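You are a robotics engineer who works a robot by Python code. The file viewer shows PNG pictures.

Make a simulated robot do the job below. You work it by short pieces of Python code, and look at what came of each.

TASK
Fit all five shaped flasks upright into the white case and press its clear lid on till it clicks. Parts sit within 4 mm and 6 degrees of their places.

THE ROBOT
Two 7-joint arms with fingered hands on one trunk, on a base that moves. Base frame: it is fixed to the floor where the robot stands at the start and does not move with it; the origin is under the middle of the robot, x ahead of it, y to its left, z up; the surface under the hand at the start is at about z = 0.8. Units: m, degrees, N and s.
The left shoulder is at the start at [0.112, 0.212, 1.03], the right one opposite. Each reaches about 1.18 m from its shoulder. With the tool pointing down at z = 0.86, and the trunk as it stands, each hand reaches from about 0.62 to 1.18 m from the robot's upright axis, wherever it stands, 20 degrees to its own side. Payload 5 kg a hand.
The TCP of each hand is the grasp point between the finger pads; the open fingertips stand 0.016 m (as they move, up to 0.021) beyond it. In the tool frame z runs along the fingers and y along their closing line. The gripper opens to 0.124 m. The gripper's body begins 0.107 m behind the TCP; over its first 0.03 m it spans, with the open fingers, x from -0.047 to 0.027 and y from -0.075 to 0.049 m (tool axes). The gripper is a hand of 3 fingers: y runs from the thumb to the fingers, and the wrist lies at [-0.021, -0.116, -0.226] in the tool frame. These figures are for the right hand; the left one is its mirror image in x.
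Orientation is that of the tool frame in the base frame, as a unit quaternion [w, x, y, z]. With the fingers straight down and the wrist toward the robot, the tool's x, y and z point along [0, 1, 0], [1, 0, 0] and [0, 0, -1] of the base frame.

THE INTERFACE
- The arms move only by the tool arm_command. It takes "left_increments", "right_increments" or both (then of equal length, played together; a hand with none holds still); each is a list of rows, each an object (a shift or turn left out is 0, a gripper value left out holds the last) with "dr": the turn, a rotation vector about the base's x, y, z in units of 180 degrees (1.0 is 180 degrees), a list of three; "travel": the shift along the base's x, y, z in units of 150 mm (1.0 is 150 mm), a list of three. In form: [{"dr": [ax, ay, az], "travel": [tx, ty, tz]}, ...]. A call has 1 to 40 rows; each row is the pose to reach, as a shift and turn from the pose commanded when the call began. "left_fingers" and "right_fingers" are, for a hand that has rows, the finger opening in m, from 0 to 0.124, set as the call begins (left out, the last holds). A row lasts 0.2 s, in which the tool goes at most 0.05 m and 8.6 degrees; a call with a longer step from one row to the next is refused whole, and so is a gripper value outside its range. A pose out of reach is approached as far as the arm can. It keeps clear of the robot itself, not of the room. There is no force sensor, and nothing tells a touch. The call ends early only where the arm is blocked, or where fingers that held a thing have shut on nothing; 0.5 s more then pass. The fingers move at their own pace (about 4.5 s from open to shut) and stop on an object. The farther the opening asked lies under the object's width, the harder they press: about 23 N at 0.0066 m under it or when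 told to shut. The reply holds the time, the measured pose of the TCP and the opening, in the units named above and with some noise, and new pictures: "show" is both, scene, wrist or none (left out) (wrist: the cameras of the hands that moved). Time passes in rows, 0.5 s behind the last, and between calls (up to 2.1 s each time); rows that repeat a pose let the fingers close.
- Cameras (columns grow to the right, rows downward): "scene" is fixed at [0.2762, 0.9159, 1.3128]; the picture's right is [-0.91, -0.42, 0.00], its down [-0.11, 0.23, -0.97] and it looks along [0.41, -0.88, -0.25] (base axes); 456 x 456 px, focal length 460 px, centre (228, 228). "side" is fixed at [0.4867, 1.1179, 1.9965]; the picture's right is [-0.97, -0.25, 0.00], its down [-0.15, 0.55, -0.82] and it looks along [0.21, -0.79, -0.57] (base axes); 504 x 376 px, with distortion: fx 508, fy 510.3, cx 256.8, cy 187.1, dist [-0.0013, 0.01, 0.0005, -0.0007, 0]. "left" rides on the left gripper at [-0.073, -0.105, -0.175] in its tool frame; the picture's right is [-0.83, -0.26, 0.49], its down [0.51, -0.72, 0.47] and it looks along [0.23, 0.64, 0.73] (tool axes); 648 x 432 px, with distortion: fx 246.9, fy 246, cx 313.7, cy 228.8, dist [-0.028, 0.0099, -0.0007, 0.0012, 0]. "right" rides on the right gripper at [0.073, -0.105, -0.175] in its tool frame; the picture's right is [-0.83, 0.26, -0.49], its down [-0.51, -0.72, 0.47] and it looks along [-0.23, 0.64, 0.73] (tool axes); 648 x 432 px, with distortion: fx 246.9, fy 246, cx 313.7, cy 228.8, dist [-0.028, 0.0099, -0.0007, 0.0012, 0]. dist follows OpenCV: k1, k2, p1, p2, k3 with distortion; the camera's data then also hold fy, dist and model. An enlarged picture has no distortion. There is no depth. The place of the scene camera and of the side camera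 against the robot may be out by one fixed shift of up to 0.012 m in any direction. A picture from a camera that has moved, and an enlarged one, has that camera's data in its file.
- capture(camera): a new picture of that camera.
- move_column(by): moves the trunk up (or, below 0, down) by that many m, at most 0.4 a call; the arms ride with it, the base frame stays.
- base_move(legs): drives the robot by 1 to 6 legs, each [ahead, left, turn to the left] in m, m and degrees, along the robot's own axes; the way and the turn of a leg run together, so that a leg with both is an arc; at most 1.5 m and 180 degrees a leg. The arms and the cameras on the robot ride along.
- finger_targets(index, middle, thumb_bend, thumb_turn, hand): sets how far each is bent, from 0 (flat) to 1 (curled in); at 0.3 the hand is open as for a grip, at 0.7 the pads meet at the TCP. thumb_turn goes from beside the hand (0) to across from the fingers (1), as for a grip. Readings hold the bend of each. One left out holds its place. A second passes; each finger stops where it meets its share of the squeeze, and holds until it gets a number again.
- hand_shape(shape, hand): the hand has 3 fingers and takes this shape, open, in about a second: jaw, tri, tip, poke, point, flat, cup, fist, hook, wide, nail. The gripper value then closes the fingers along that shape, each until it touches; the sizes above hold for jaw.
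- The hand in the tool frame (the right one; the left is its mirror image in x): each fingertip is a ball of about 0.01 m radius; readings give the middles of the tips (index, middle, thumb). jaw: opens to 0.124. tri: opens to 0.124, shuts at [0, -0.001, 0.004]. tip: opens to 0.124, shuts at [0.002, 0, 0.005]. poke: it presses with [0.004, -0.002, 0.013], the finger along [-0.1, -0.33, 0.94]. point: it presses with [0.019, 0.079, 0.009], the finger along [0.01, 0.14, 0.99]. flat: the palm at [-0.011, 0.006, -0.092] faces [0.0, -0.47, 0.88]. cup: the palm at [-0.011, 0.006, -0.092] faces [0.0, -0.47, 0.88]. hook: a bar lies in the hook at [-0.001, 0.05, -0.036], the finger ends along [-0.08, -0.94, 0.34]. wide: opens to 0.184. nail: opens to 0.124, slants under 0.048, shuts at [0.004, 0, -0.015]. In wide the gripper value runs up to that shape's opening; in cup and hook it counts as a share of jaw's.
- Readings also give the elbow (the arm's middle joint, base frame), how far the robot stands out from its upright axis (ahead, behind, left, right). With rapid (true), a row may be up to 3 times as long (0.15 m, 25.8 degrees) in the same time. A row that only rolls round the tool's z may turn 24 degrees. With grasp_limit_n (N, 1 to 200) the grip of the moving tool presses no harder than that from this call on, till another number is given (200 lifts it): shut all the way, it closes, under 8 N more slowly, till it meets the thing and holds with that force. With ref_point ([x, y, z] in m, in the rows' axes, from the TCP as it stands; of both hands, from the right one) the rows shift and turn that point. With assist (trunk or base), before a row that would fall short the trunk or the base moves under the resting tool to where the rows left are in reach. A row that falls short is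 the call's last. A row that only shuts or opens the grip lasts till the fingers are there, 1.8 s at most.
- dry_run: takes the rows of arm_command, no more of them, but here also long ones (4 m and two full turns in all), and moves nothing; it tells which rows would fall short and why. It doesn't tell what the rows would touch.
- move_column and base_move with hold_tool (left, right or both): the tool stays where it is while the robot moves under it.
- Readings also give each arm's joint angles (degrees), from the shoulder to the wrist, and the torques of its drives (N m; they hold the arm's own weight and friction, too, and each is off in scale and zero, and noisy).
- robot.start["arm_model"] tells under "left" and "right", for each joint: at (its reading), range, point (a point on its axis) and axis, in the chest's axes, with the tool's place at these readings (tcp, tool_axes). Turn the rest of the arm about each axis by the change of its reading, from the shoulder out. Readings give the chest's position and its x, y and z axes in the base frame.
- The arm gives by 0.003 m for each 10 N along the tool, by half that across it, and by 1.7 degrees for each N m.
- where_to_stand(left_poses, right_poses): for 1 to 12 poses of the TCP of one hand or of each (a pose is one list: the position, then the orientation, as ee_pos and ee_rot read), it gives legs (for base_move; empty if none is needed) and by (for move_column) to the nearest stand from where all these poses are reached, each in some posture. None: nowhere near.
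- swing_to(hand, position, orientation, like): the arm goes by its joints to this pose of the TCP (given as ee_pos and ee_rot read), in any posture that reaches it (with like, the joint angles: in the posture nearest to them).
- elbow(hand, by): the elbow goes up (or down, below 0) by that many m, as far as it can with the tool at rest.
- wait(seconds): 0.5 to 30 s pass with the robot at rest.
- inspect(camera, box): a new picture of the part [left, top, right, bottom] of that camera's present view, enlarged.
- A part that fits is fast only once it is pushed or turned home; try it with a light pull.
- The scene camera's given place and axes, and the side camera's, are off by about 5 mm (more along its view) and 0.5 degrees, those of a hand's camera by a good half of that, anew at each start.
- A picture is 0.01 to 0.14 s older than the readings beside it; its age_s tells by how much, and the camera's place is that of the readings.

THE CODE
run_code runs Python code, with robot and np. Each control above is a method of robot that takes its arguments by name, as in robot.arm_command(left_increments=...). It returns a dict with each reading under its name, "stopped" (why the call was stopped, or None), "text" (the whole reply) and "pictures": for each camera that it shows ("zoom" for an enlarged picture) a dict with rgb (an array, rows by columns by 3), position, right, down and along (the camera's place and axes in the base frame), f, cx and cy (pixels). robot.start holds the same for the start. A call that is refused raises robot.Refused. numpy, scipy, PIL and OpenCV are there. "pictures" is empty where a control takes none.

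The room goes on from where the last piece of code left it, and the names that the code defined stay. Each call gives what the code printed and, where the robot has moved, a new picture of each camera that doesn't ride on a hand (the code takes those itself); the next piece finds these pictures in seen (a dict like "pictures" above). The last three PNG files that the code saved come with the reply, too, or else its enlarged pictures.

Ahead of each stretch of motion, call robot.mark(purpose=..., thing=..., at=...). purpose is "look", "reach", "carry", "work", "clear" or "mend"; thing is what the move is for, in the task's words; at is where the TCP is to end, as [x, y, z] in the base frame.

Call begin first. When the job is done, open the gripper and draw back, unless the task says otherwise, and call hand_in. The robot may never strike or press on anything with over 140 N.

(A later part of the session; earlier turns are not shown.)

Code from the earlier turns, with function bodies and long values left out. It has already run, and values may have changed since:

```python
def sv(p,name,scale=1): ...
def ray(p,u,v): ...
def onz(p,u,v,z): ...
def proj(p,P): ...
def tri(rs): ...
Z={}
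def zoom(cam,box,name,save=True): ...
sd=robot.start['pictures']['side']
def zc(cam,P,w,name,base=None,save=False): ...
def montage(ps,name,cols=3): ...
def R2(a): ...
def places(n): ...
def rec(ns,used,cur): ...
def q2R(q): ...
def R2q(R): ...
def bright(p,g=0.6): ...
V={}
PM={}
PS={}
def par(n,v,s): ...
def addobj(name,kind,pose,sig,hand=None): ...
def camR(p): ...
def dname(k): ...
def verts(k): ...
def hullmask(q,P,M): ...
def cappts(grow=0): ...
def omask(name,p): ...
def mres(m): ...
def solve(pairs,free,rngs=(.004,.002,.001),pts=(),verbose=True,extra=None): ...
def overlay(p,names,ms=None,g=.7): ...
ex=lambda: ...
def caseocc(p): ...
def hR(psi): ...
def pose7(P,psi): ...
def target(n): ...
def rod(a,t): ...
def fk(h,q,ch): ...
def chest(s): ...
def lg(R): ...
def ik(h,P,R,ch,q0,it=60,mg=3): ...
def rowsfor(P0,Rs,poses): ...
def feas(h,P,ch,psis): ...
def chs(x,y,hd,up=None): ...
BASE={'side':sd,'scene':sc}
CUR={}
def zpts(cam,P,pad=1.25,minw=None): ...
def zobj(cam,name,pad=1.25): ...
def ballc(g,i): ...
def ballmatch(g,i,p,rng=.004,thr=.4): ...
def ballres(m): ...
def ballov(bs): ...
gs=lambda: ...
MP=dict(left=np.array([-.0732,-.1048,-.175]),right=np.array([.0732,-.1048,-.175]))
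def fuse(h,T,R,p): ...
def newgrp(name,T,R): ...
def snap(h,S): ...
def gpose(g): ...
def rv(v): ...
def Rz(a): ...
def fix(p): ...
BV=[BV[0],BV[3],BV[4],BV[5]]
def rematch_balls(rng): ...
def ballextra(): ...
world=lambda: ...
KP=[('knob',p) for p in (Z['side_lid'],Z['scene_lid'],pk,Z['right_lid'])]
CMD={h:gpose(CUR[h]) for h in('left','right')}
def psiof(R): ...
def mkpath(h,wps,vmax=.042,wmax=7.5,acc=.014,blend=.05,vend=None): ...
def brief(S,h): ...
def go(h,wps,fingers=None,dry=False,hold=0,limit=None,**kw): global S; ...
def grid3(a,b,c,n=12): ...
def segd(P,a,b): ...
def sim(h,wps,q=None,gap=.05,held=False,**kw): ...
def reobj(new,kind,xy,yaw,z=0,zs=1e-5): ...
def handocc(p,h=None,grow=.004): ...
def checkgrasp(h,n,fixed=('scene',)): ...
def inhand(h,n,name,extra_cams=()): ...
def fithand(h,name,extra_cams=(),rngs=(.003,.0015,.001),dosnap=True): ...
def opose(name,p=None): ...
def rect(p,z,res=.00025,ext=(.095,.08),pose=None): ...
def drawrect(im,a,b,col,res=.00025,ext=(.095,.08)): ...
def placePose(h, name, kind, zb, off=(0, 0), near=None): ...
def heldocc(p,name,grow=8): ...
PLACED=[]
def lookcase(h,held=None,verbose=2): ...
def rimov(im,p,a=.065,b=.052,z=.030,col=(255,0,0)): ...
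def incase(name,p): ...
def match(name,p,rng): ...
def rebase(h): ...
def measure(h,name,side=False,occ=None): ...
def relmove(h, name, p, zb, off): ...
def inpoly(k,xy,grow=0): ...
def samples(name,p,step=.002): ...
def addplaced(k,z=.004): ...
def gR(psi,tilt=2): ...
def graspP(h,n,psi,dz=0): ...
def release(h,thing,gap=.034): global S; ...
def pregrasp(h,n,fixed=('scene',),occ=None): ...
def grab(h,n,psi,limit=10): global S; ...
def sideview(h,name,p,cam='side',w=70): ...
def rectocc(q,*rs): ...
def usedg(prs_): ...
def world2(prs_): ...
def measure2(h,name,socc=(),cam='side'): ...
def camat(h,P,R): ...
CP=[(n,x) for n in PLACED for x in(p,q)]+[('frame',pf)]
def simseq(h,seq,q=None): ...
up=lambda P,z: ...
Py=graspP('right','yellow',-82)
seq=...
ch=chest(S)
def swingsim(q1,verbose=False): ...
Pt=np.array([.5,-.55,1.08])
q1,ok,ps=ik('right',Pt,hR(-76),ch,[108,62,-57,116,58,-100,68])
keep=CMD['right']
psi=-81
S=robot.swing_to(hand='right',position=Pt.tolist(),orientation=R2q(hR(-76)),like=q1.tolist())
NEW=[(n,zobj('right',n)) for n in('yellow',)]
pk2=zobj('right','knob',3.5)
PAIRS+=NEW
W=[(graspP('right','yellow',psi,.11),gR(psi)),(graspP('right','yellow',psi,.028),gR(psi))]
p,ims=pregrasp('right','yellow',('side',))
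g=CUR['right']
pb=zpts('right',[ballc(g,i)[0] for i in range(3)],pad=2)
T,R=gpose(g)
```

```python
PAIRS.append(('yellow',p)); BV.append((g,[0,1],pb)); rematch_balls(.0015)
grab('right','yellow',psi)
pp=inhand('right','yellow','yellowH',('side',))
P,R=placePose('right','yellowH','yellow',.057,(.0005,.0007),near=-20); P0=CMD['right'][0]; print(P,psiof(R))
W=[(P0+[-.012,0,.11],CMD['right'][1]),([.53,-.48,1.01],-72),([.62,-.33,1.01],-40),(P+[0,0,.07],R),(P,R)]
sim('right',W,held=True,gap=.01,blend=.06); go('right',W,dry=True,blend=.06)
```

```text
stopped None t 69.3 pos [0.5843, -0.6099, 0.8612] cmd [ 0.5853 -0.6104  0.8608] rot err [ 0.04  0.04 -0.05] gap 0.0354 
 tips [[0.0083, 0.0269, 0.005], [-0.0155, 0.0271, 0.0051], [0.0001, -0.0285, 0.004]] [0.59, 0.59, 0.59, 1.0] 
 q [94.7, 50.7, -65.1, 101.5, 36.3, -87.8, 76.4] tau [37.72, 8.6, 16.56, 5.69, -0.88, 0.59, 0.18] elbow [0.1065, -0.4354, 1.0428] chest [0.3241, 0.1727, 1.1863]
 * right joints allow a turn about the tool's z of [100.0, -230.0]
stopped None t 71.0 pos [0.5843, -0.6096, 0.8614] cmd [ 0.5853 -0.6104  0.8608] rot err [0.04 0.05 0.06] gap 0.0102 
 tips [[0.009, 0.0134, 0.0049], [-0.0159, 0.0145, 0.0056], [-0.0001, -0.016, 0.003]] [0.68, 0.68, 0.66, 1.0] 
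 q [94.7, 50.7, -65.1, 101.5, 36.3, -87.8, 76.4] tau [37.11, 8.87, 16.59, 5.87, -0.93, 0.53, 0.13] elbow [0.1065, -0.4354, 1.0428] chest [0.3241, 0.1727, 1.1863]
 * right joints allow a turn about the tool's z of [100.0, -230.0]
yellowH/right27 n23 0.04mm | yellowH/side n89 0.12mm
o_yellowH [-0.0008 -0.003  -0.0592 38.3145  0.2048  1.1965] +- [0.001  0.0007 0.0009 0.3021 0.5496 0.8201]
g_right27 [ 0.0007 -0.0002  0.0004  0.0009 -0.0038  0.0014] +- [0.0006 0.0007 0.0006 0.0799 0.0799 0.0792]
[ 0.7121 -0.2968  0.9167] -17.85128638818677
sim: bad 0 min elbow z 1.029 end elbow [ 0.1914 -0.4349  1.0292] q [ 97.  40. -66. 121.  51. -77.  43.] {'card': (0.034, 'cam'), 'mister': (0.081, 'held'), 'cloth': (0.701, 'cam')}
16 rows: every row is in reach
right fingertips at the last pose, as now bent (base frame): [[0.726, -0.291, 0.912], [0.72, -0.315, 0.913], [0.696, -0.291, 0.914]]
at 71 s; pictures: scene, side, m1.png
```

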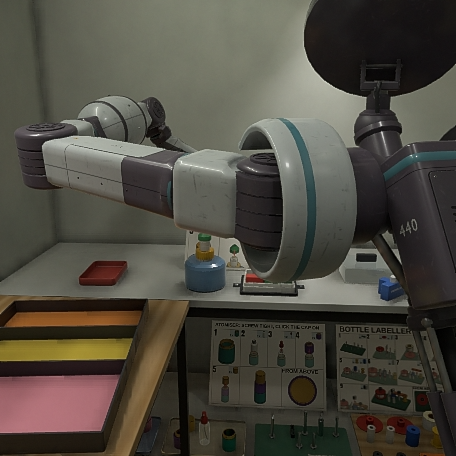

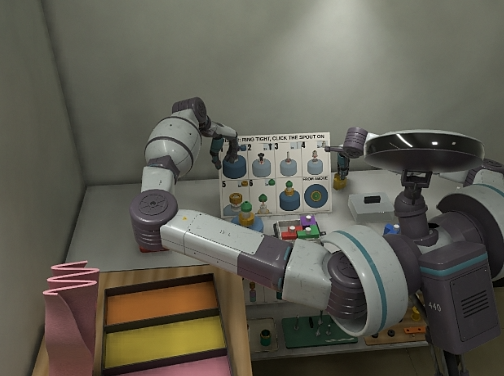

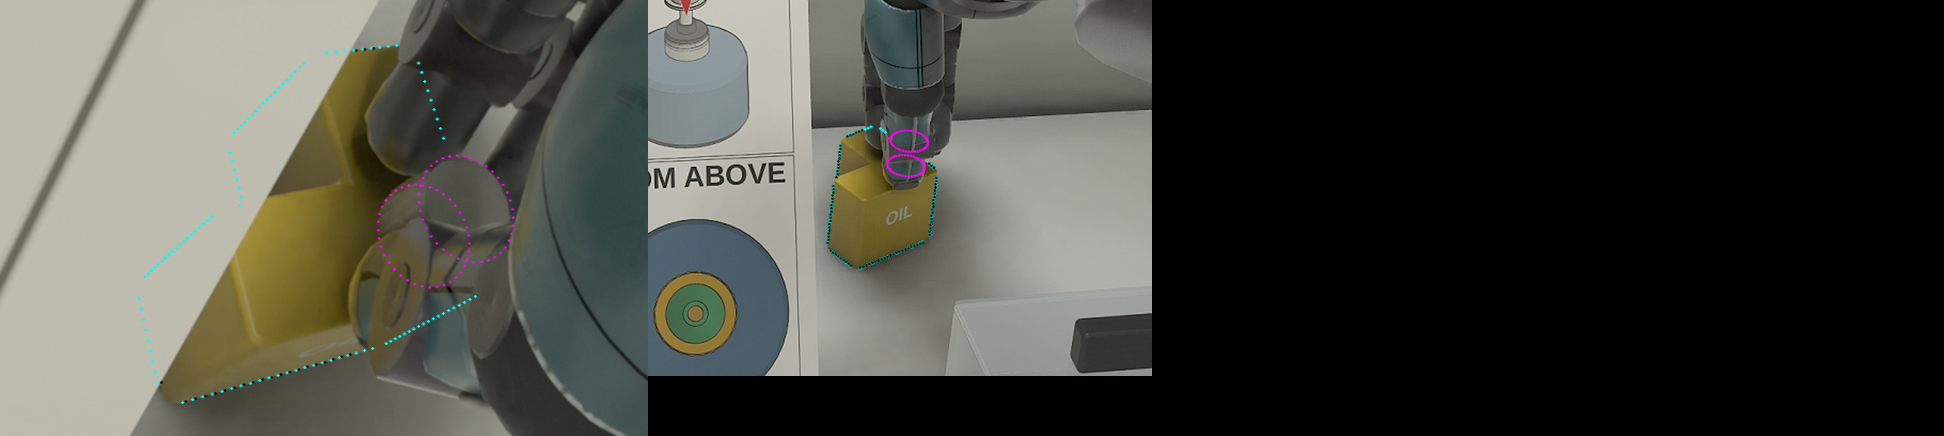

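```python
robot.mark(purpose='carry',thing='yellow oil flask',at=(P-[0,0,.053]).tolist())
go('right',W,blend=.06)
def measure3(name,side=True,first=False):
    h='right'; snap(h,S); g=CUR[h]; snap('left',S); gl=CUR['left']; PM['o_'+name]=V['o_'+name].copy(); PS['o_'+name][:]=[.002,.002,.0015,4,3,3] if first else [.001,.001,.001,2,1.5,1.5]
    p=zobj(h,name,1.25); p['occ']=handocc(p,grow=.003); p['faint']=True
    solve([(name,p)],['o_'+name],rngs=(.004,.003,.0015) if first else (.002,.0015),verbose=False)
    pf,_=lookcase(h,name,verbose=False); pg=dict(pf); pg['occ']=handocc(pf,grow=.008)|heldocc(pf,name)
    ql=zobj('left','frame'); ql['hg']=g; o=handocc(ql,h,grow=.006); qf=dict(ql); qf['occ']=o|heldocc(ql,name)|caseocc(ql)
    for n in PLACED: qf['occ']|=heldocc(ql,n)
    qg=dict(ql); qg['occ']=o|heldocc(ql,name)
    solve([('frame',qf)],['g_'+gl],rngs=(.005,.002,.001),verbose=False)
    q=sideview(h,name,p,'left',110); q['occ']=handocc(q,h,grow=.003)
    A=[(name,p),('frame',pf),('frame',qf),(name,q)]
    if side: qs=sideview(h,name,p); qs['occ']=handocc(qs,h,grow=.003); A.append((name,qs))
    ms=solve(A,['o_'+name,'g_'+g,'g_'+gl],rngs=(.003,.0015,.001,.0007),verbose=2)
    print('TCP',gpose(g)[0],'minus cmd',gpose(g)[0]-CMD[h][0]); incase(name,p)
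    montage([overlay(p,[name],ms),rimov(overlay(pf,['frame']+PLACED,ms),pf,z=.031),overlay(q,[name],ms),rimov(overlay(qf,['frame']+PLACED,ms),qf,z=.031)]+([overlay(qs,[name],ms)] if side else []),'m1.png',3); return p,A,pg,qg
p,A,pg,qg=measure3('yellowH',first=True)
```

```text
stopped None t 74.7 pos [0.7108, -0.2966, 0.9169] cmd [ 0.7121 -0.2968  0.9167] rot err [-0.26  0.06  0.03] gap 0.0103 
 tips [[0.009, 0.0138, 0.0041], [-0.0146, 0.0138, 0.0052], [-0.0001, -0.016, 0.003]] [0.69, 0.68, 0.66, 1.0] 
 q [96.8, 40.5, -65.9, 121.7, 51.2, -77.9, 43.2] tau [35.69, 4.41, 16.0, 5.77, -0.48, 1.13, 0.22] elbow [0.1885, -0.4357, 1.0282] chest [0.3261, 0.1718, 1.1854]
 * right joints allow a turn about the tool's z of [120.0, -210.0]
yellowH/right28 n78 0.07mm | frame/right28 n100 0.13mm | frame/left29 n160 0.11mm | yellowH/left29 n92 0.07mm | yellowH/side n96 0.17mm
o_yellowH [ 0.0011 -0.0036 -0.0619 37.2224 -0.0099  1.9686] +- [0.0002 0.0001 0.0003 0.1085 0.1799 0.2104]
g_right28 [ 0.0004  0.0016  0.0008  0.0681  0.0655 -0.0432] +- [0.0002 0.0001 0.0003 0.0688 0.0714 0.0566]
g_left29 [-0.002   0.0003 -0.0011  0.0132  0.0093  0.0563] +- [0.0003 0.0003 0.0004 0.0633 0.0642 0.0445]
TCP [ 0.7118 -0.2946  0.9174] minus cmd [-0.0003  0.0022  0.0006]
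yellowH off its place (mm) u,w, bottom z: [ 1.17  1.39 55.07] yaw -1.18 lean u,w [ 0.95 -0.25]
at 75 s; pictures: scene, side, m1.png
```

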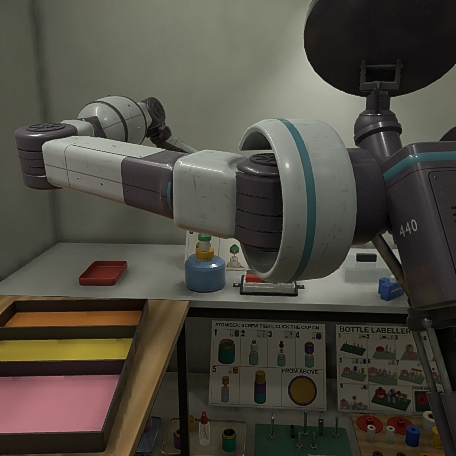

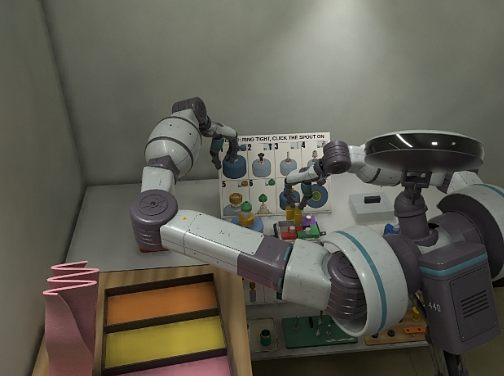

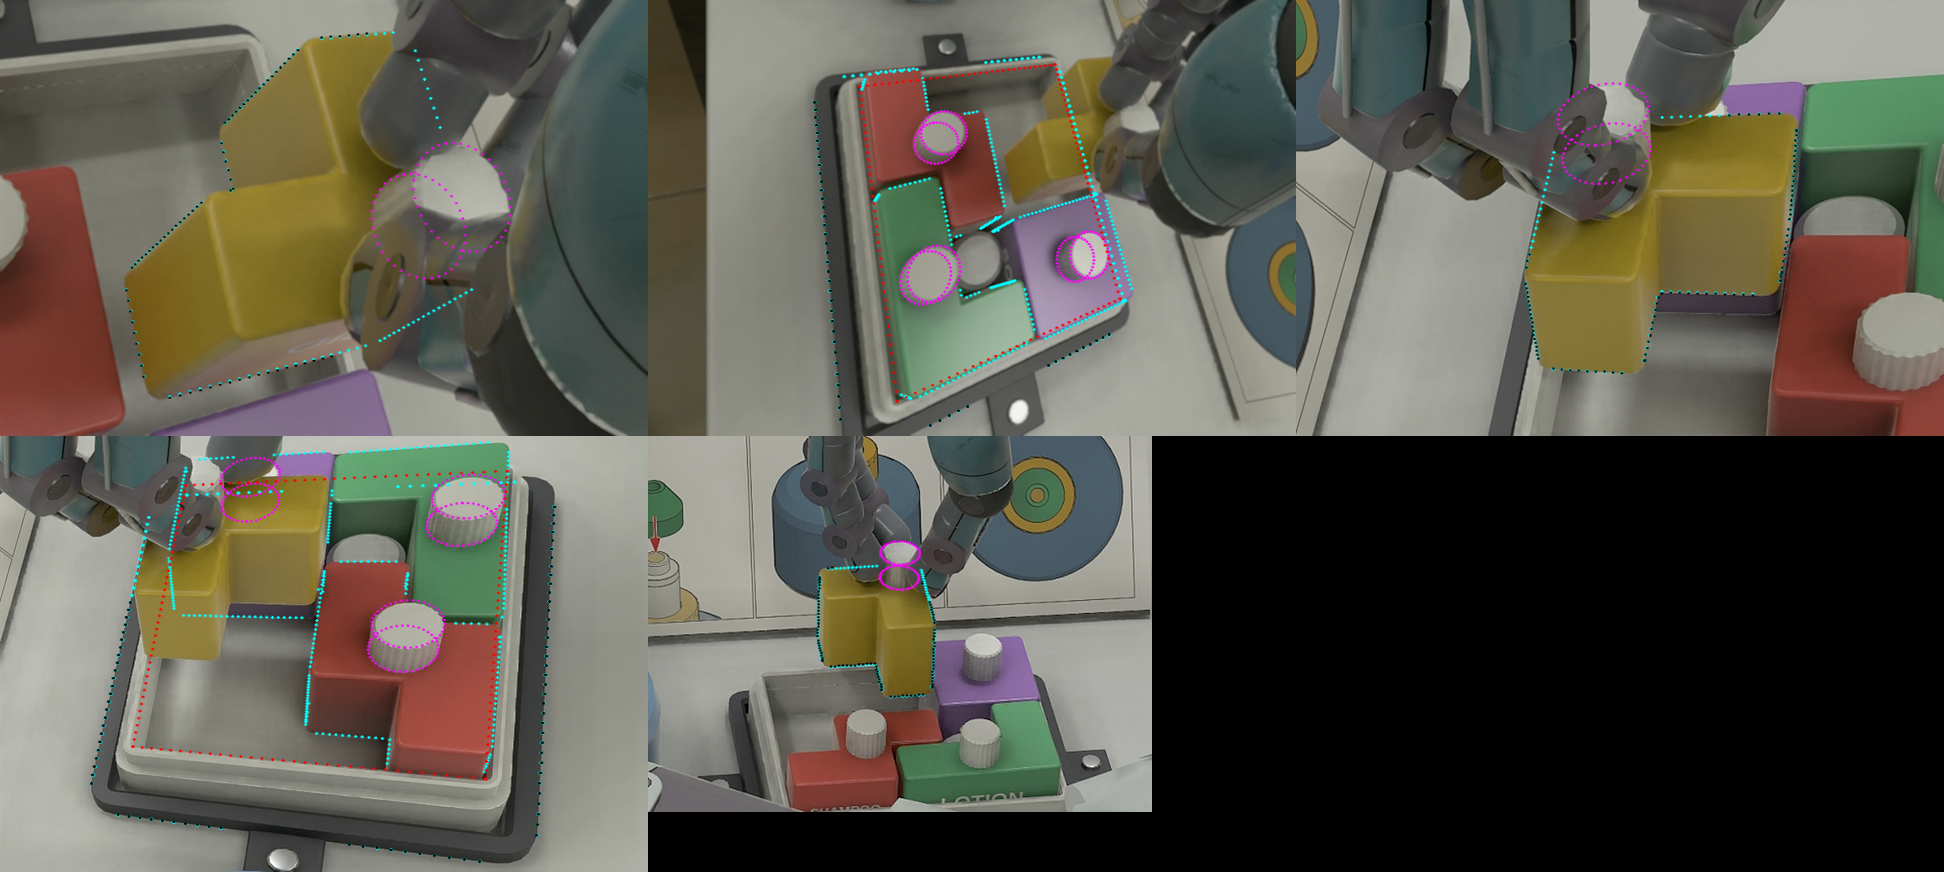

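```python
CP+=[(n,pg) for n in PLACED]+[A[1]]
W=[relmove('right','yellowH',p,.052,(.0005,.0002)),relmove('right','yellowH',p,.0345,(.0003,.0006))]
go('right',W,acc=.003,vmax=.007,blend=.002)
p,A,pg,qg=measure3('yellowH')
```

```text
stopped None t 75.9 pos [0.7103, -0.2962, 0.8964] cmd [ 0.7105 -0.2979  0.8962] rot err [0.37 0.02 0.01] gap 0.0088 
 tips [[0.009, 0.0137, 0.0048], [-0.0152, 0.0132, 0.005], [-0.0001, -0.016, 0.003]] [0.67, 0.68, 0.66, 1.0] 
 q [94.8, 41.7, -66.8, 121.6, 49.9, -74.2, 42.1] tau [35.31, 5.27, 15.89, 6.04, -0.41, 1.13, 0.15] elbow [0.1804, -0.434, 1.0193] chest [0.325, 0.173, 1.1874]
 * right joints allow a turn about the tool's z of [120.0, -210.0]
yellowH/right30 n46 0.05mm | frame/right30 n100 0.14mm | frame/left31 n156 0.10mm | yellowH/left31 n74 0.08mm | yellowH/side n74 0.25mm
o_yellowH [ 0.0012 -0.004  -0.0621 36.3802 -1.4076  2.894 ] +- [0.0002 0.0001 0.0003 0.1299 0.2298 0.2431]
g_right30 [-0.      0.0004  0.0014 -0.0305  0.0486 -0.0445] +- [0.0002 0.0001 0.0004 0.0735 0.0747 0.0573]
g_left31 [-0.0011  0.0005 -0.001   0.0789  0.0242  0.0398] +- [0.0003 0.0004 0.0004 0.0662 0.065  0.0451]
TCP [ 0.7097 -0.2956  0.8974] minus cmd [-0.0008  0.0023  0.0012]
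yellowH off its place (mm) u,w, bottom z: [-1.55  0.31 34.83] yaw -0.88 lean u,w [1.35 0.24]
at 76 s; pictures: scene, side, m1.png
```

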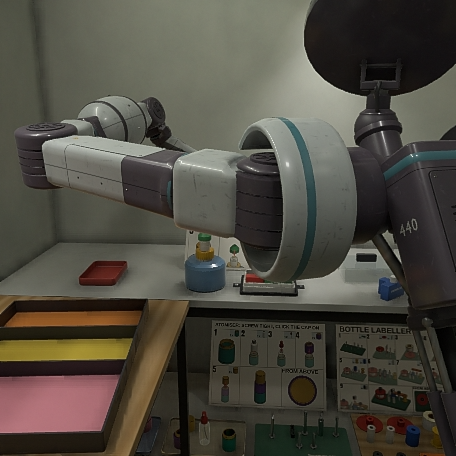

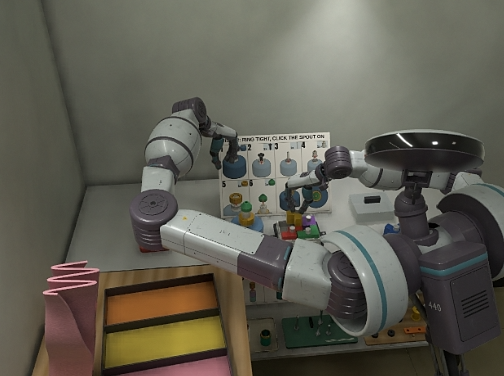

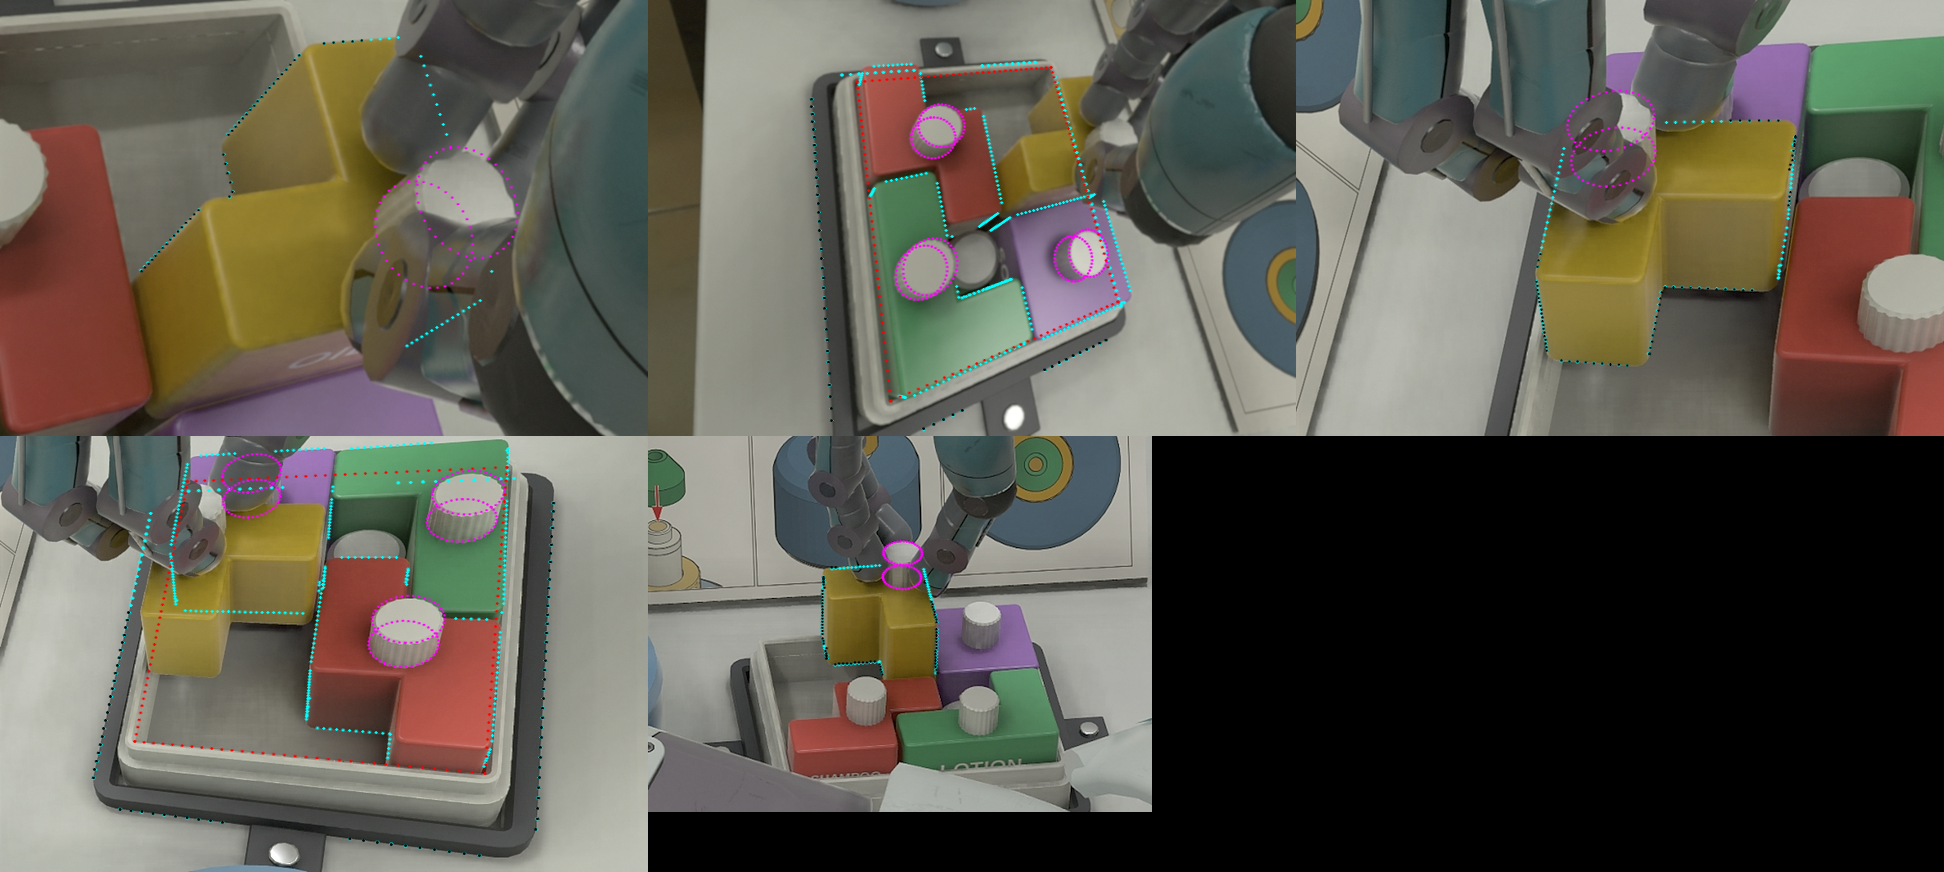

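```python
W=[relmove('right','yellowH',p,.0325,(0,.0008)),relmove('right','yellowH',p,.022,(-.0002,.0005)),relmove('right','yellowH',p,.0042,(-.0007,-.0004))]
go('right',W,acc=.003,vmax=.007,blend=.002)
p,A,pg,qg=measure3('yellowH')
```

```text
stopped None t 77.4 pos [0.7082, -0.2973, 0.8659] cmd [ 0.7102 -0.299   0.8656] rot err [ 0.06  0.07 -0.12] gap 0.0087 
 tips [[0.009, 0.0137, 0.0048], [-0.0152, 0.0132, 0.005], [-0.0001, -0.016, 0.003]] [0.68, 0.68, 0.66, 1.0] 
 q [91.7, 42.5, -67.2, 121.0, 47.6, -70.3, 41.0] tau [34.98, 5.61, 15.66, 6.91, -0.61, 1.25, 0.2] elbow [0.1678, -0.4252, 1.0043] chest [0.325, 0.173, 1.1874]
 * right joints allow a turn about the tool's z of [120.0, -210.0]
yellowH/right32 n32 0.09mm | frame/right32 n96 0.13mm | frame/left33 n146 0.10mm | yellowH/left33 n57 0.08mm | yellowH/side n39 0.23mm
o_yellowH [ 0.0011 -0.004  -0.0619 36.7027 -1.2579  3.4497] +- [0.0002 0.0002 0.0003 0.1901 0.2621 0.2862]
g_right32 [ 0.0009  0.0004  0.0003  0.0022 -0.0225 -0.0577] +- [0.0001 0.0001 0.0004 0.0779 0.0777 0.0576]
g_left33 [-0.0011  0.0005 -0.0012  0.0415  0.0104  0.0385] +- [0.0003 0.0004 0.0004 0.0684 0.0655 0.0454]
TCP [ 0.709  -0.2974  0.8661] minus cmd [-0.0012  0.0016  0.0005]
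yellowH off its place (mm) u,w, bottom z: [-1.82 -0.51  3.67] yaw 0.21 lean u,w [ 0.44 -0.33]
at 77 s; pictures: scene, side, m1.png
```

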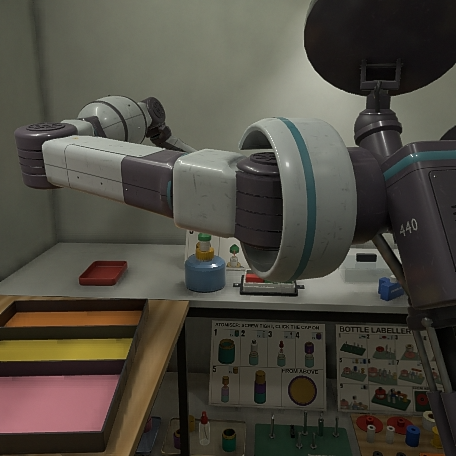

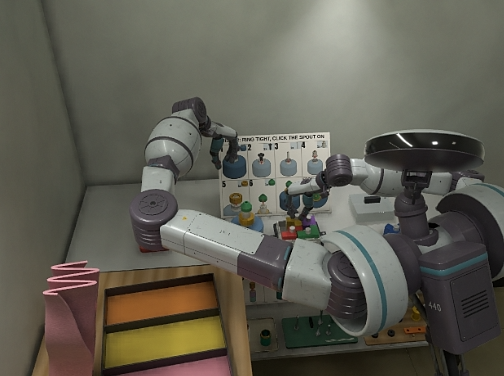

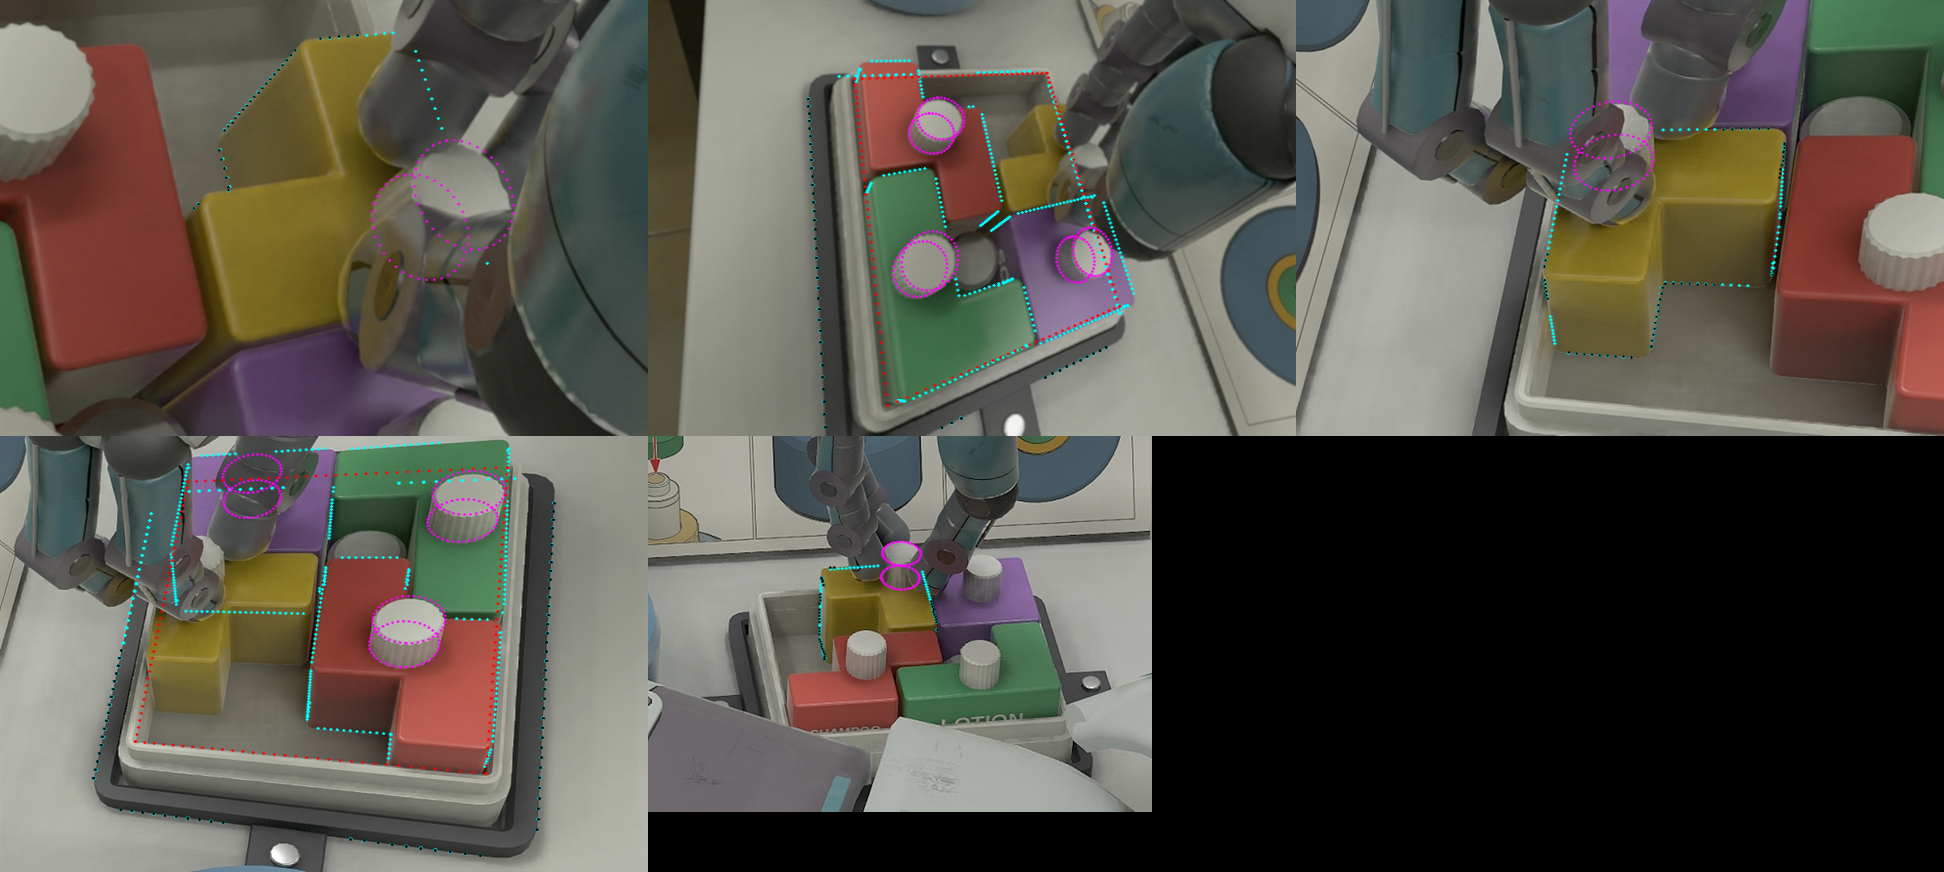

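```python
release('right','yellow oil flask',.023)
addplaced('yellow',.004)
psi=52; P0=CMD['right'][0]
W=[(P0+[0,0,.1],CMD['right'][1]),(graspP('right','blue',psi,.11),gR(psi)),(graspP('right','blue',psi,.028),gR(psi))]
sim('right',W,gap=.03,blend=.06); go('right',W+[(graspP('right','blue',psi,.0),gR(psi))],dry=True,blend=.06)
snap('right',S); montage([zobj('right','yellowC',1.5),zobj('side','frame'),zobj('left','yellowC',1.5)],'m1.png')
```

```text
stopped None t 78.7 pos [0.7082, -0.2974, 0.866] cmd [ 0.7102 -0.299   0.8656] rot err [ 0.06  0.07 -0.12] gap 0.0229 
 tips [[0.009, 0.0216, 0.0049], [-0.0163, 0.021, 0.0062], [0.0005, -0.023, 0.0027]] [0.62, 0.62, 0.62, 1.0] 
 q [91.7, 42.5, -67.2, 121.0, 47.5, -70.3, 41.0] tau [33.83, 4.61, 15.2, 7.1, -0.29, 0.94, 0.08] elbow [0.1678, -0.4252, 1.0043] chest [0.325, 0.173, 1.1874]
 * right joints allow a turn about the tool's z of [120.0, -210.0]
sim: bad 0 min elbow z 1.009 end elbow [-0.1308 -0.3451  1.1379] q [ 82.  83. -57. 125. 118. -69. -68.] {'card': (0.08, 'fing'), 'mister': (0.085, 'fing'), 'cloth': (0.714, 'cam')}
16 rows: every row is in reach
right fingertips at the last pose, as now bent (base frame): [[0.365, -0.31, 0.857], [0.384, -0.325, 0.857], [0.345, -0.35, 0.857]]
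at 79 s; pictures: scene, side, m1.png
```

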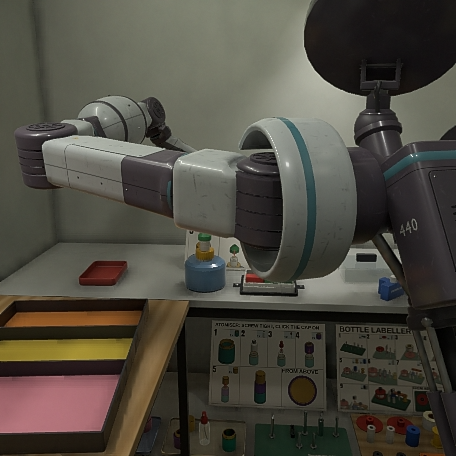

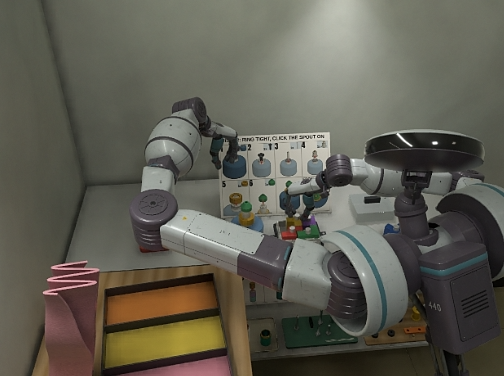

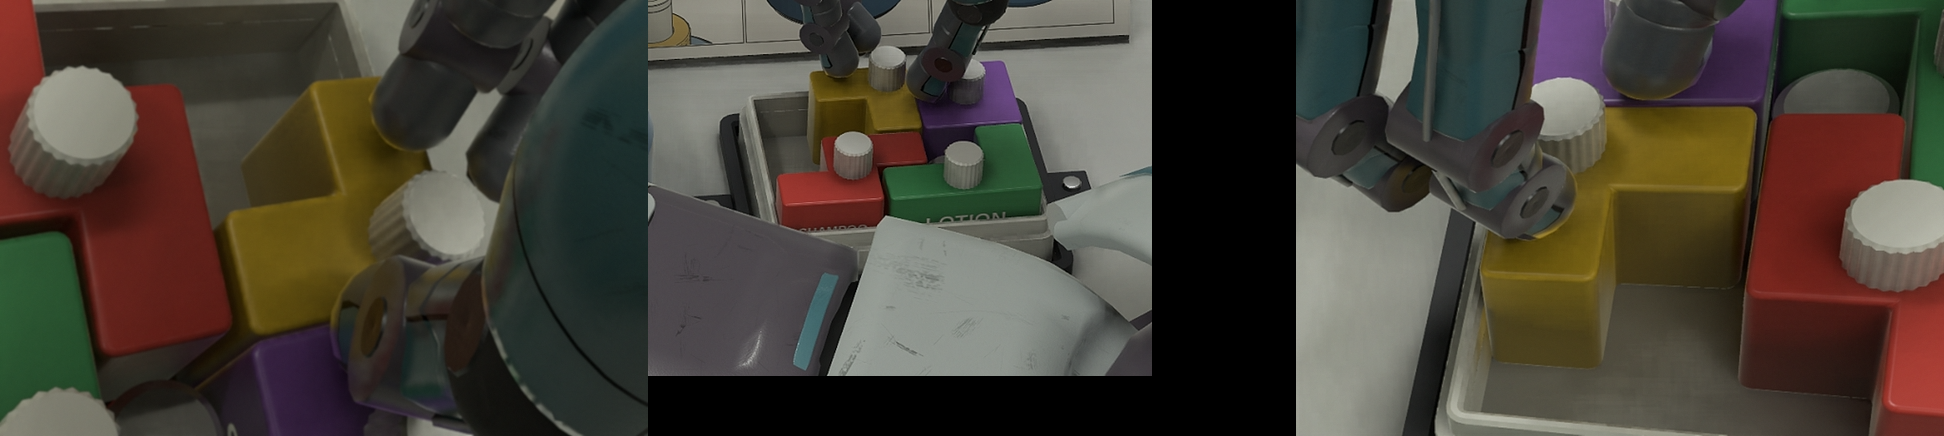

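```python
robot.mark(purpose='reach',thing='blue shower gel flask',at=graspP('right','blue',psi).tolist())
go('right',W,blend=.06)
p,ims=pregrasp('right','blue',('scene',))
def surveycase():
    snap('left',S); pf,_=lookcase('left',verbose=False); a=dict(pf); a['occ']=handocc(a); a.pop('placed',None); q=zobj('side','frame'); rectocc(q,(385,185,504,376))
    A=[(n,x) for n in PLACED for x in(a,q)]+[('frame',pf)]
    ms=solve(A,['o_'+n for n in PLACED]+['g_'+CUR['left']],rngs=(.003,.002,.001))
    for n in PLACED: incase(n,a)
    return [rimov(overlay(a,PLACED,ms),a,z=.031),rimov(overlay(q,PLACED,ms),q,z=.031)]
montage(ims+surveycase(),'m1.png',2)
```

```text
stopped None t 82.2 pos [0.3573, -0.3313, 0.8894] cmd [ 0.3596 -0.3334  0.8888] rot err [-0.07 -0.02 -0.07] gap 0.0233 
 tips [[0.009, 0.0216, 0.0049], [-0.0156, 0.0217, 0.0051], [0.0003, -0.0215, 0.0028]] [0.62, 0.62, 0.62, 1.0] 
 q [79.1, 83.6, -54.3, 125.9, 118.4, -69.6, -67.6] tau [18.19, 20.15, 14.34, 3.57, 1.48, 0.47, 0.16] elbow [-0.1345, -0.3415, 1.1382] chest [0.3249, 0.1729, 1.1869]
 * right joints allow a turn about the tool's z of [70.0, -140.0]
blue/right35 n93 0.13mm
g_right35 [ 0.001   0.0013  0.0006  0.0089 -0.0465  0.023 ] +- [0.0002 0.0001 0.0004 0.0764 0.078  0.0729]
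TCP [ 0.3581 -0.3301  0.8894] minus cmd [-0.0015  0.0033  0.0006] cap base from TCP (level axes) [-0.0065 -0.0009  0.0439]
purpleC/left36 n36 0.10mm | purpleC/side n33 0.13mm | greenC/left36 n52 0.13mm | greenC/side n48 0.16mm | redC/left36 n107 0.09mm | redC/side n39 0.16mm | yellowC/left36 n110 0.12mm | yellowC/side n62 0.14mm | frame/left36 n184 0.11mm
o_purpleC [ 0.6684 -0.3016  0.0039 20.3688  0.     -0.    ] +- [0.0002 0.0002 0.0003 0.412  0.001  0.001 ]
o_greenC [  0.6583  -0.2365   0.004  201.7753  -0.       0.    ] +- [0.0002 0.0001 0.0002 0.1827 0.001  0.001 ]
o_redC [ 0.7124 -0.2297  0.004  20.1578  0.      0.    ] +- [0.0002 0.0001 0.0002 0.1484 0.001  0.001 ]
o_yellowC [ 0.7093 -0.3014  0.0042 20.9762  0.      0.    ] +- [0.0001 0.0001 0.0002 0.2143 0.001  0.001 ]
purpleC off its place (mm) u,w, bottom z: [-0.74  0.38  3.86] yaw -0.09 lean u,w [0. 0.]
greenC off its place (mm) u,w, bottom z: [-0.45 -0.03  3.99] yaw 1.31 lean u,w [0. 0.]
redC off its place (mm) u,w, bottom z: [0.63 0.42 4.02] yaw -0.30 lean u,w [0. 0.]
yellowC off its place (mm) u,w, bottom z: [-1.37 -0.68  4.18] yaw 0.52 lean u,w [0. 0.]
at 82 s; pictures: scene, side, m1.png
```

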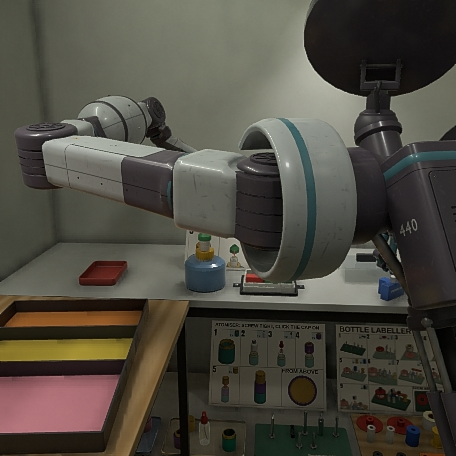

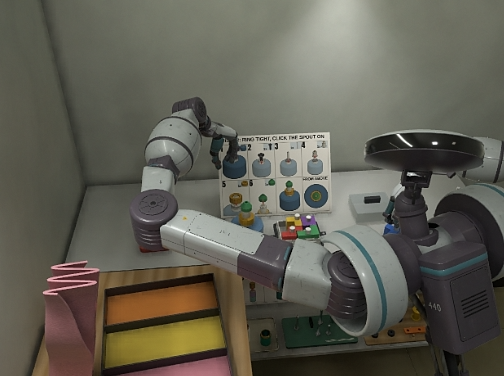

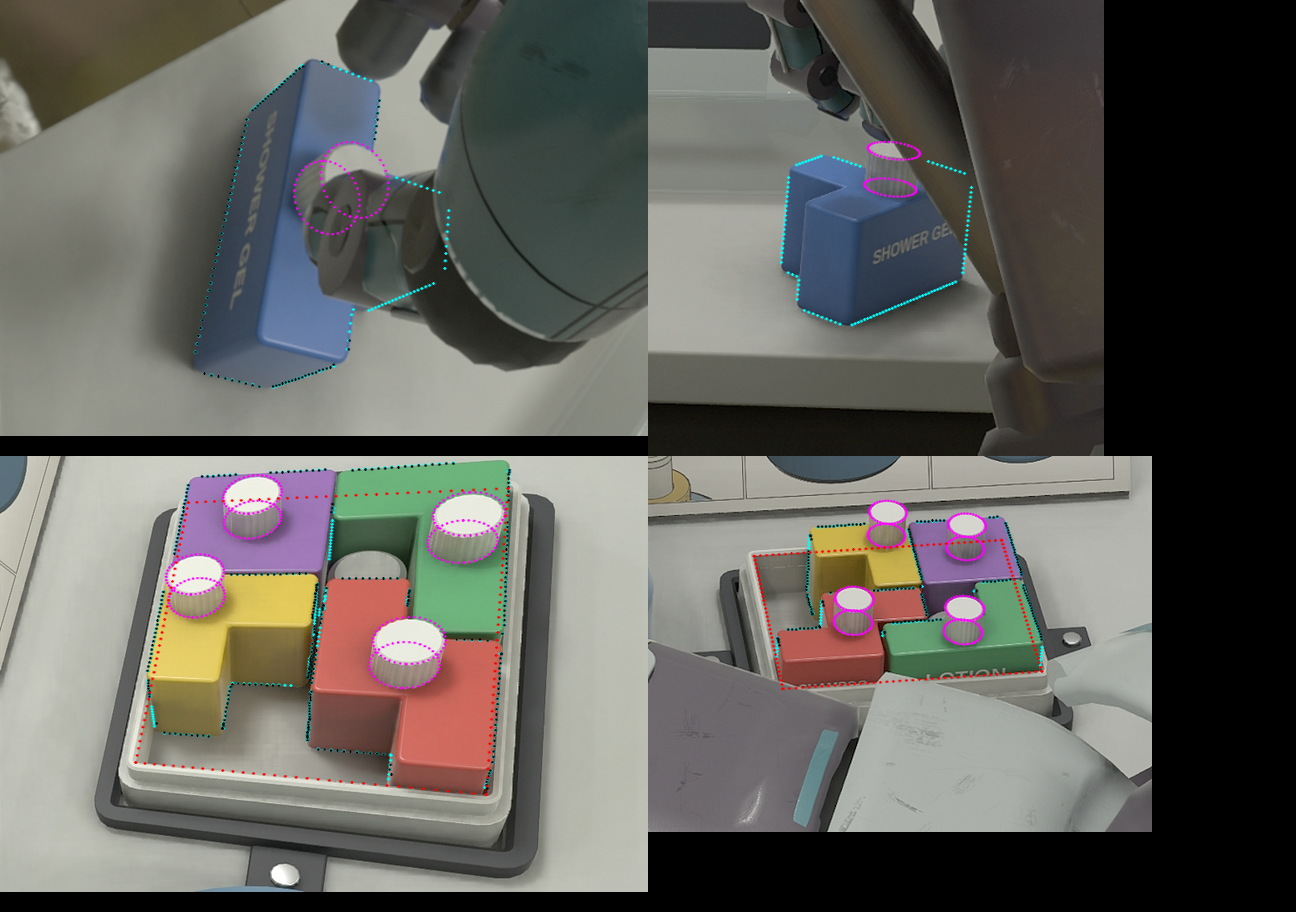

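```python
PAIRS.append(('blue',p))
CMD['right']=(gpose(CUR['right'])[0],CMD['right'][1])
go('right',[(graspP('right','blue',psi,.02),gR(psi)),(graspP('right','blue',psi,-.0003),gR(psi))],fingers=.032,acc=.005,blend=.004)
S=robot.arm_command(right_increments=[{}],right_fingers=0.0,grasp_limit_n=11); brief(S,'right')
pp=inhand('right','blue','blueH',('left',))
P,R=placePose('right','blueH','blue',.058,(.001,.0),near=-78); P0=CMD['right'][0]; print(P,psiof(R))
W=[(P0+[0,0,.1],CMD['right'][1]),([.55,-.31,1.0],-10),(P+[0,0,.075],R),(P,R)]
sim('right',W,held=True,gap=.01,blend=.05); go('right',W,dry=True,blend=.05)
```

```text
stopped None t 83.2 pos [0.3618, -0.3351, 0.8604] cmd [ 0.3596 -0.3334  0.8605] rot err [ 0.01  0.2  -0.06] gap 0.0318 
 tips [[0.0087, 0.0252, 0.0052], [-0.0163, 0.025, 0.0052], [-0.0004, -0.0275, 0.0034]] [0.59, 0.6, 0.59, 1.0] 
 q [77.0, 82.4, -55.4, 124.6, 116.3, -68.0, -69.1] tau [17.27, 19.35, 12.67, 4.67, 1.38, 0.32, 0.16] elbow [-0.128, -0.3484, 1.1245] chest [0.3249, 0.1731, 1.187]
 * right joints allow a turn about the tool's z of [70.0, -140.0]
stopped None t 84.8 pos [0.3604, -0.3355, 0.8618] cmd [ 0.3596 -0.3334  0.8605] rot err [-0.14  0.13 -0.07] gap 0.0061 
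 tips [[0.0088, 0.0157, 0.0049], [-0.0158, 0.0124, 0.0056], [0.0003, -0.0146, 0.0039]] [0.66, 0.68, 0.68, 1.0] 
 q [77.0, 82.4, -55.3, 124.6, 116.2, -68.0, -69.1] tau [16.21, 20.85, 12.33, 3.47, 1.08, 0.24, 0.11] elbow [-0.128, -0.3484, 1.1245] chest [0.3253, 0.1733, 1.1869]
 * right joints allow a turn about the tool's z of [70.0, -140.0]
blueH/right37 n81 0.04mm | blueH/left36 n105 0.08mm
o_blueH [   0.0016   -0.0024   -0.0625 -171.6372   -0.1624    1.7572] +- [0.0002 0.0002 0.0006 0.1467 0.2984 0.288 ]
g_right37 [-0.0004  0.0007  0.      0.0037 -0.0001 -0.0035] +- [0.0005 0.0002 0.0006 0.0782 0.0795 0.0774]
[ 0.7529 -0.2552  0.9209] -77.90422277073857
sim: bad 0 min elbow z 1.068 end elbow [ 0.3606 -0.4154  1.1082] q [ 112.   22.  -85.  115.   47. -113.  112.] {'card': (0.098, 'held'), 'mister': (0.025, 'held'), 'cloth': (0.562, 'fore')}
23 rows: every row is in reach
right fingertips at the last pose, as now bent (base frame): [[0.765, -0.27, 0.916], [0.74, -0.273, 0.915], [0.75, -0.243, 0.916]]
at 85 s; pictures: scene, side, m1.png
```

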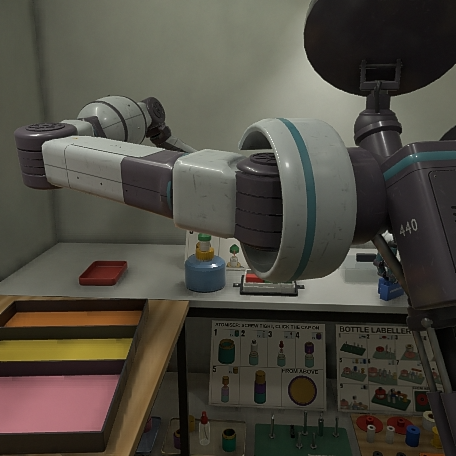

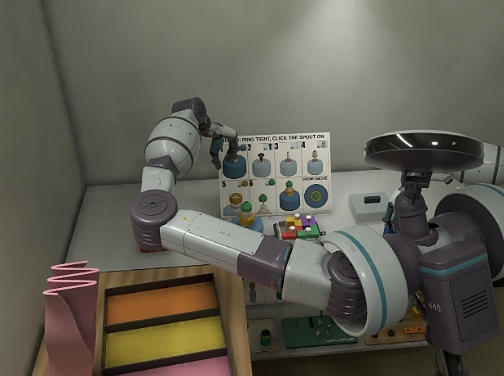

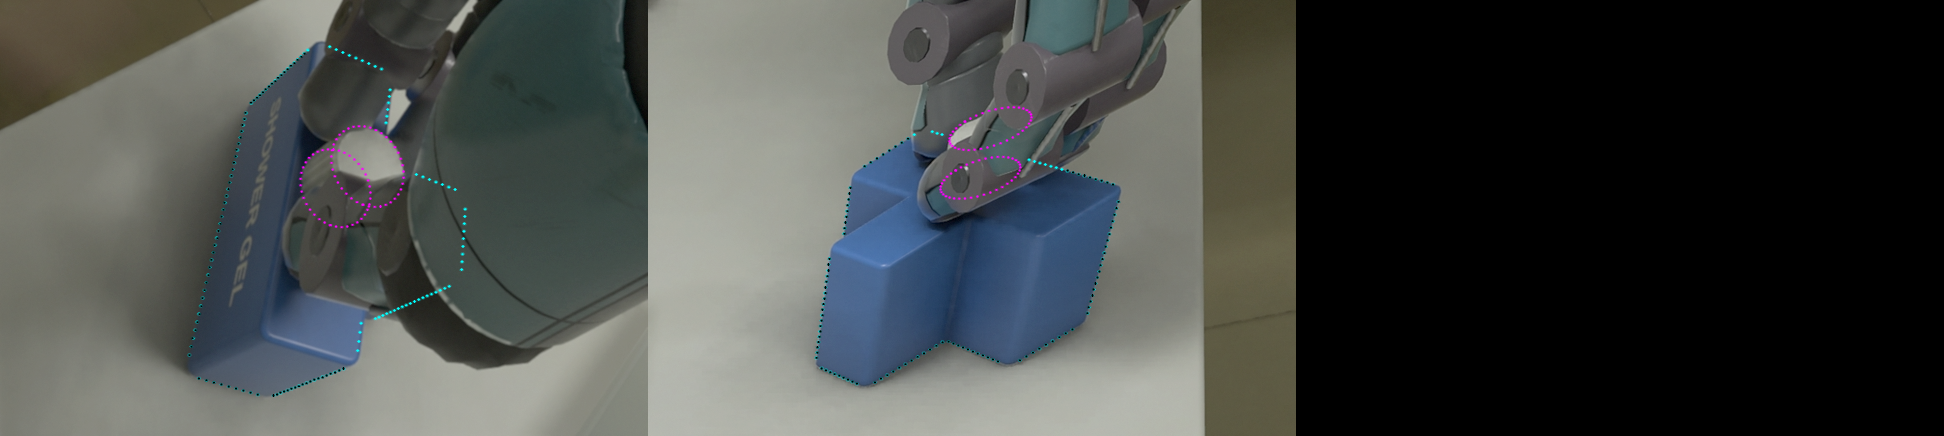

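```python
robot.mark(purpose='carry',thing='blue shower gel flask',at=(P-[0,0,.054]).tolist())
go('right',W,blend=.05)
p,A,pg,qg=measure3('blueH',first=True)
```

```text
stopped None t 90.0 pos [0.7539, -0.257, 0.9212] cmd [ 0.7529 -0.2552  0.9209] rot err [ 0.12  0.02 -0.04] gap 0.0059 
 tips [[0.0088, 0.0157, 0.0049], [-0.0162, 0.0117, 0.0053], [0.0011, -0.0151, 0.0044]] [0.66, 0.69, 0.68, 1.0] 
 q [124.4, 21.9, -97.2, 115.0, 56.6, -103.5, 119.7] tau [40.32, 0.86, 16.92, 1.35, -1.0, -0.49, 0.14] elbow [0.3672, -0.4189, 1.1918] chest [0.3249, 0.1716, 1.1862]
 * right joints allow a turn about the tool's z of [60.0, -280.0]
blueH/right38 n73 0.08mm | frame/right38 n112 0.11mm | frame/left39 n124 0.11mm | blueH/left39 n105 0.07mm | blueH/side n82 0.14mm
o_blueH [   0.0018   -0.0024   -0.062  -174.7193   -0.0538    1.2092] +- [0.0002 0.0003 0.0005 0.1211 0.3302 0.1848]
g_right38 [-0.     -0.0003  0.0017  0.0767  0.0153 -0.1229] +- [0.0001 0.0002 0.0005 0.0706 0.0665 0.0495]
g_left39 [-0.0015  0.0006 -0.0008 -0.0161  0.0291  0.0613] +- [0.0003 0.0003 0.0004 0.063  0.063  0.0512]
TCP [ 0.7538 -0.2572  0.9221] minus cmd [ 0.001  -0.002   0.0012]
blueH off its place (mm) u,w, bottom z: [ 1.28 -2.75 59.69] yaw -3.24 lean u,w [-0.06  0.33]
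at 90 s; pictures: scene, side, m1.png
```

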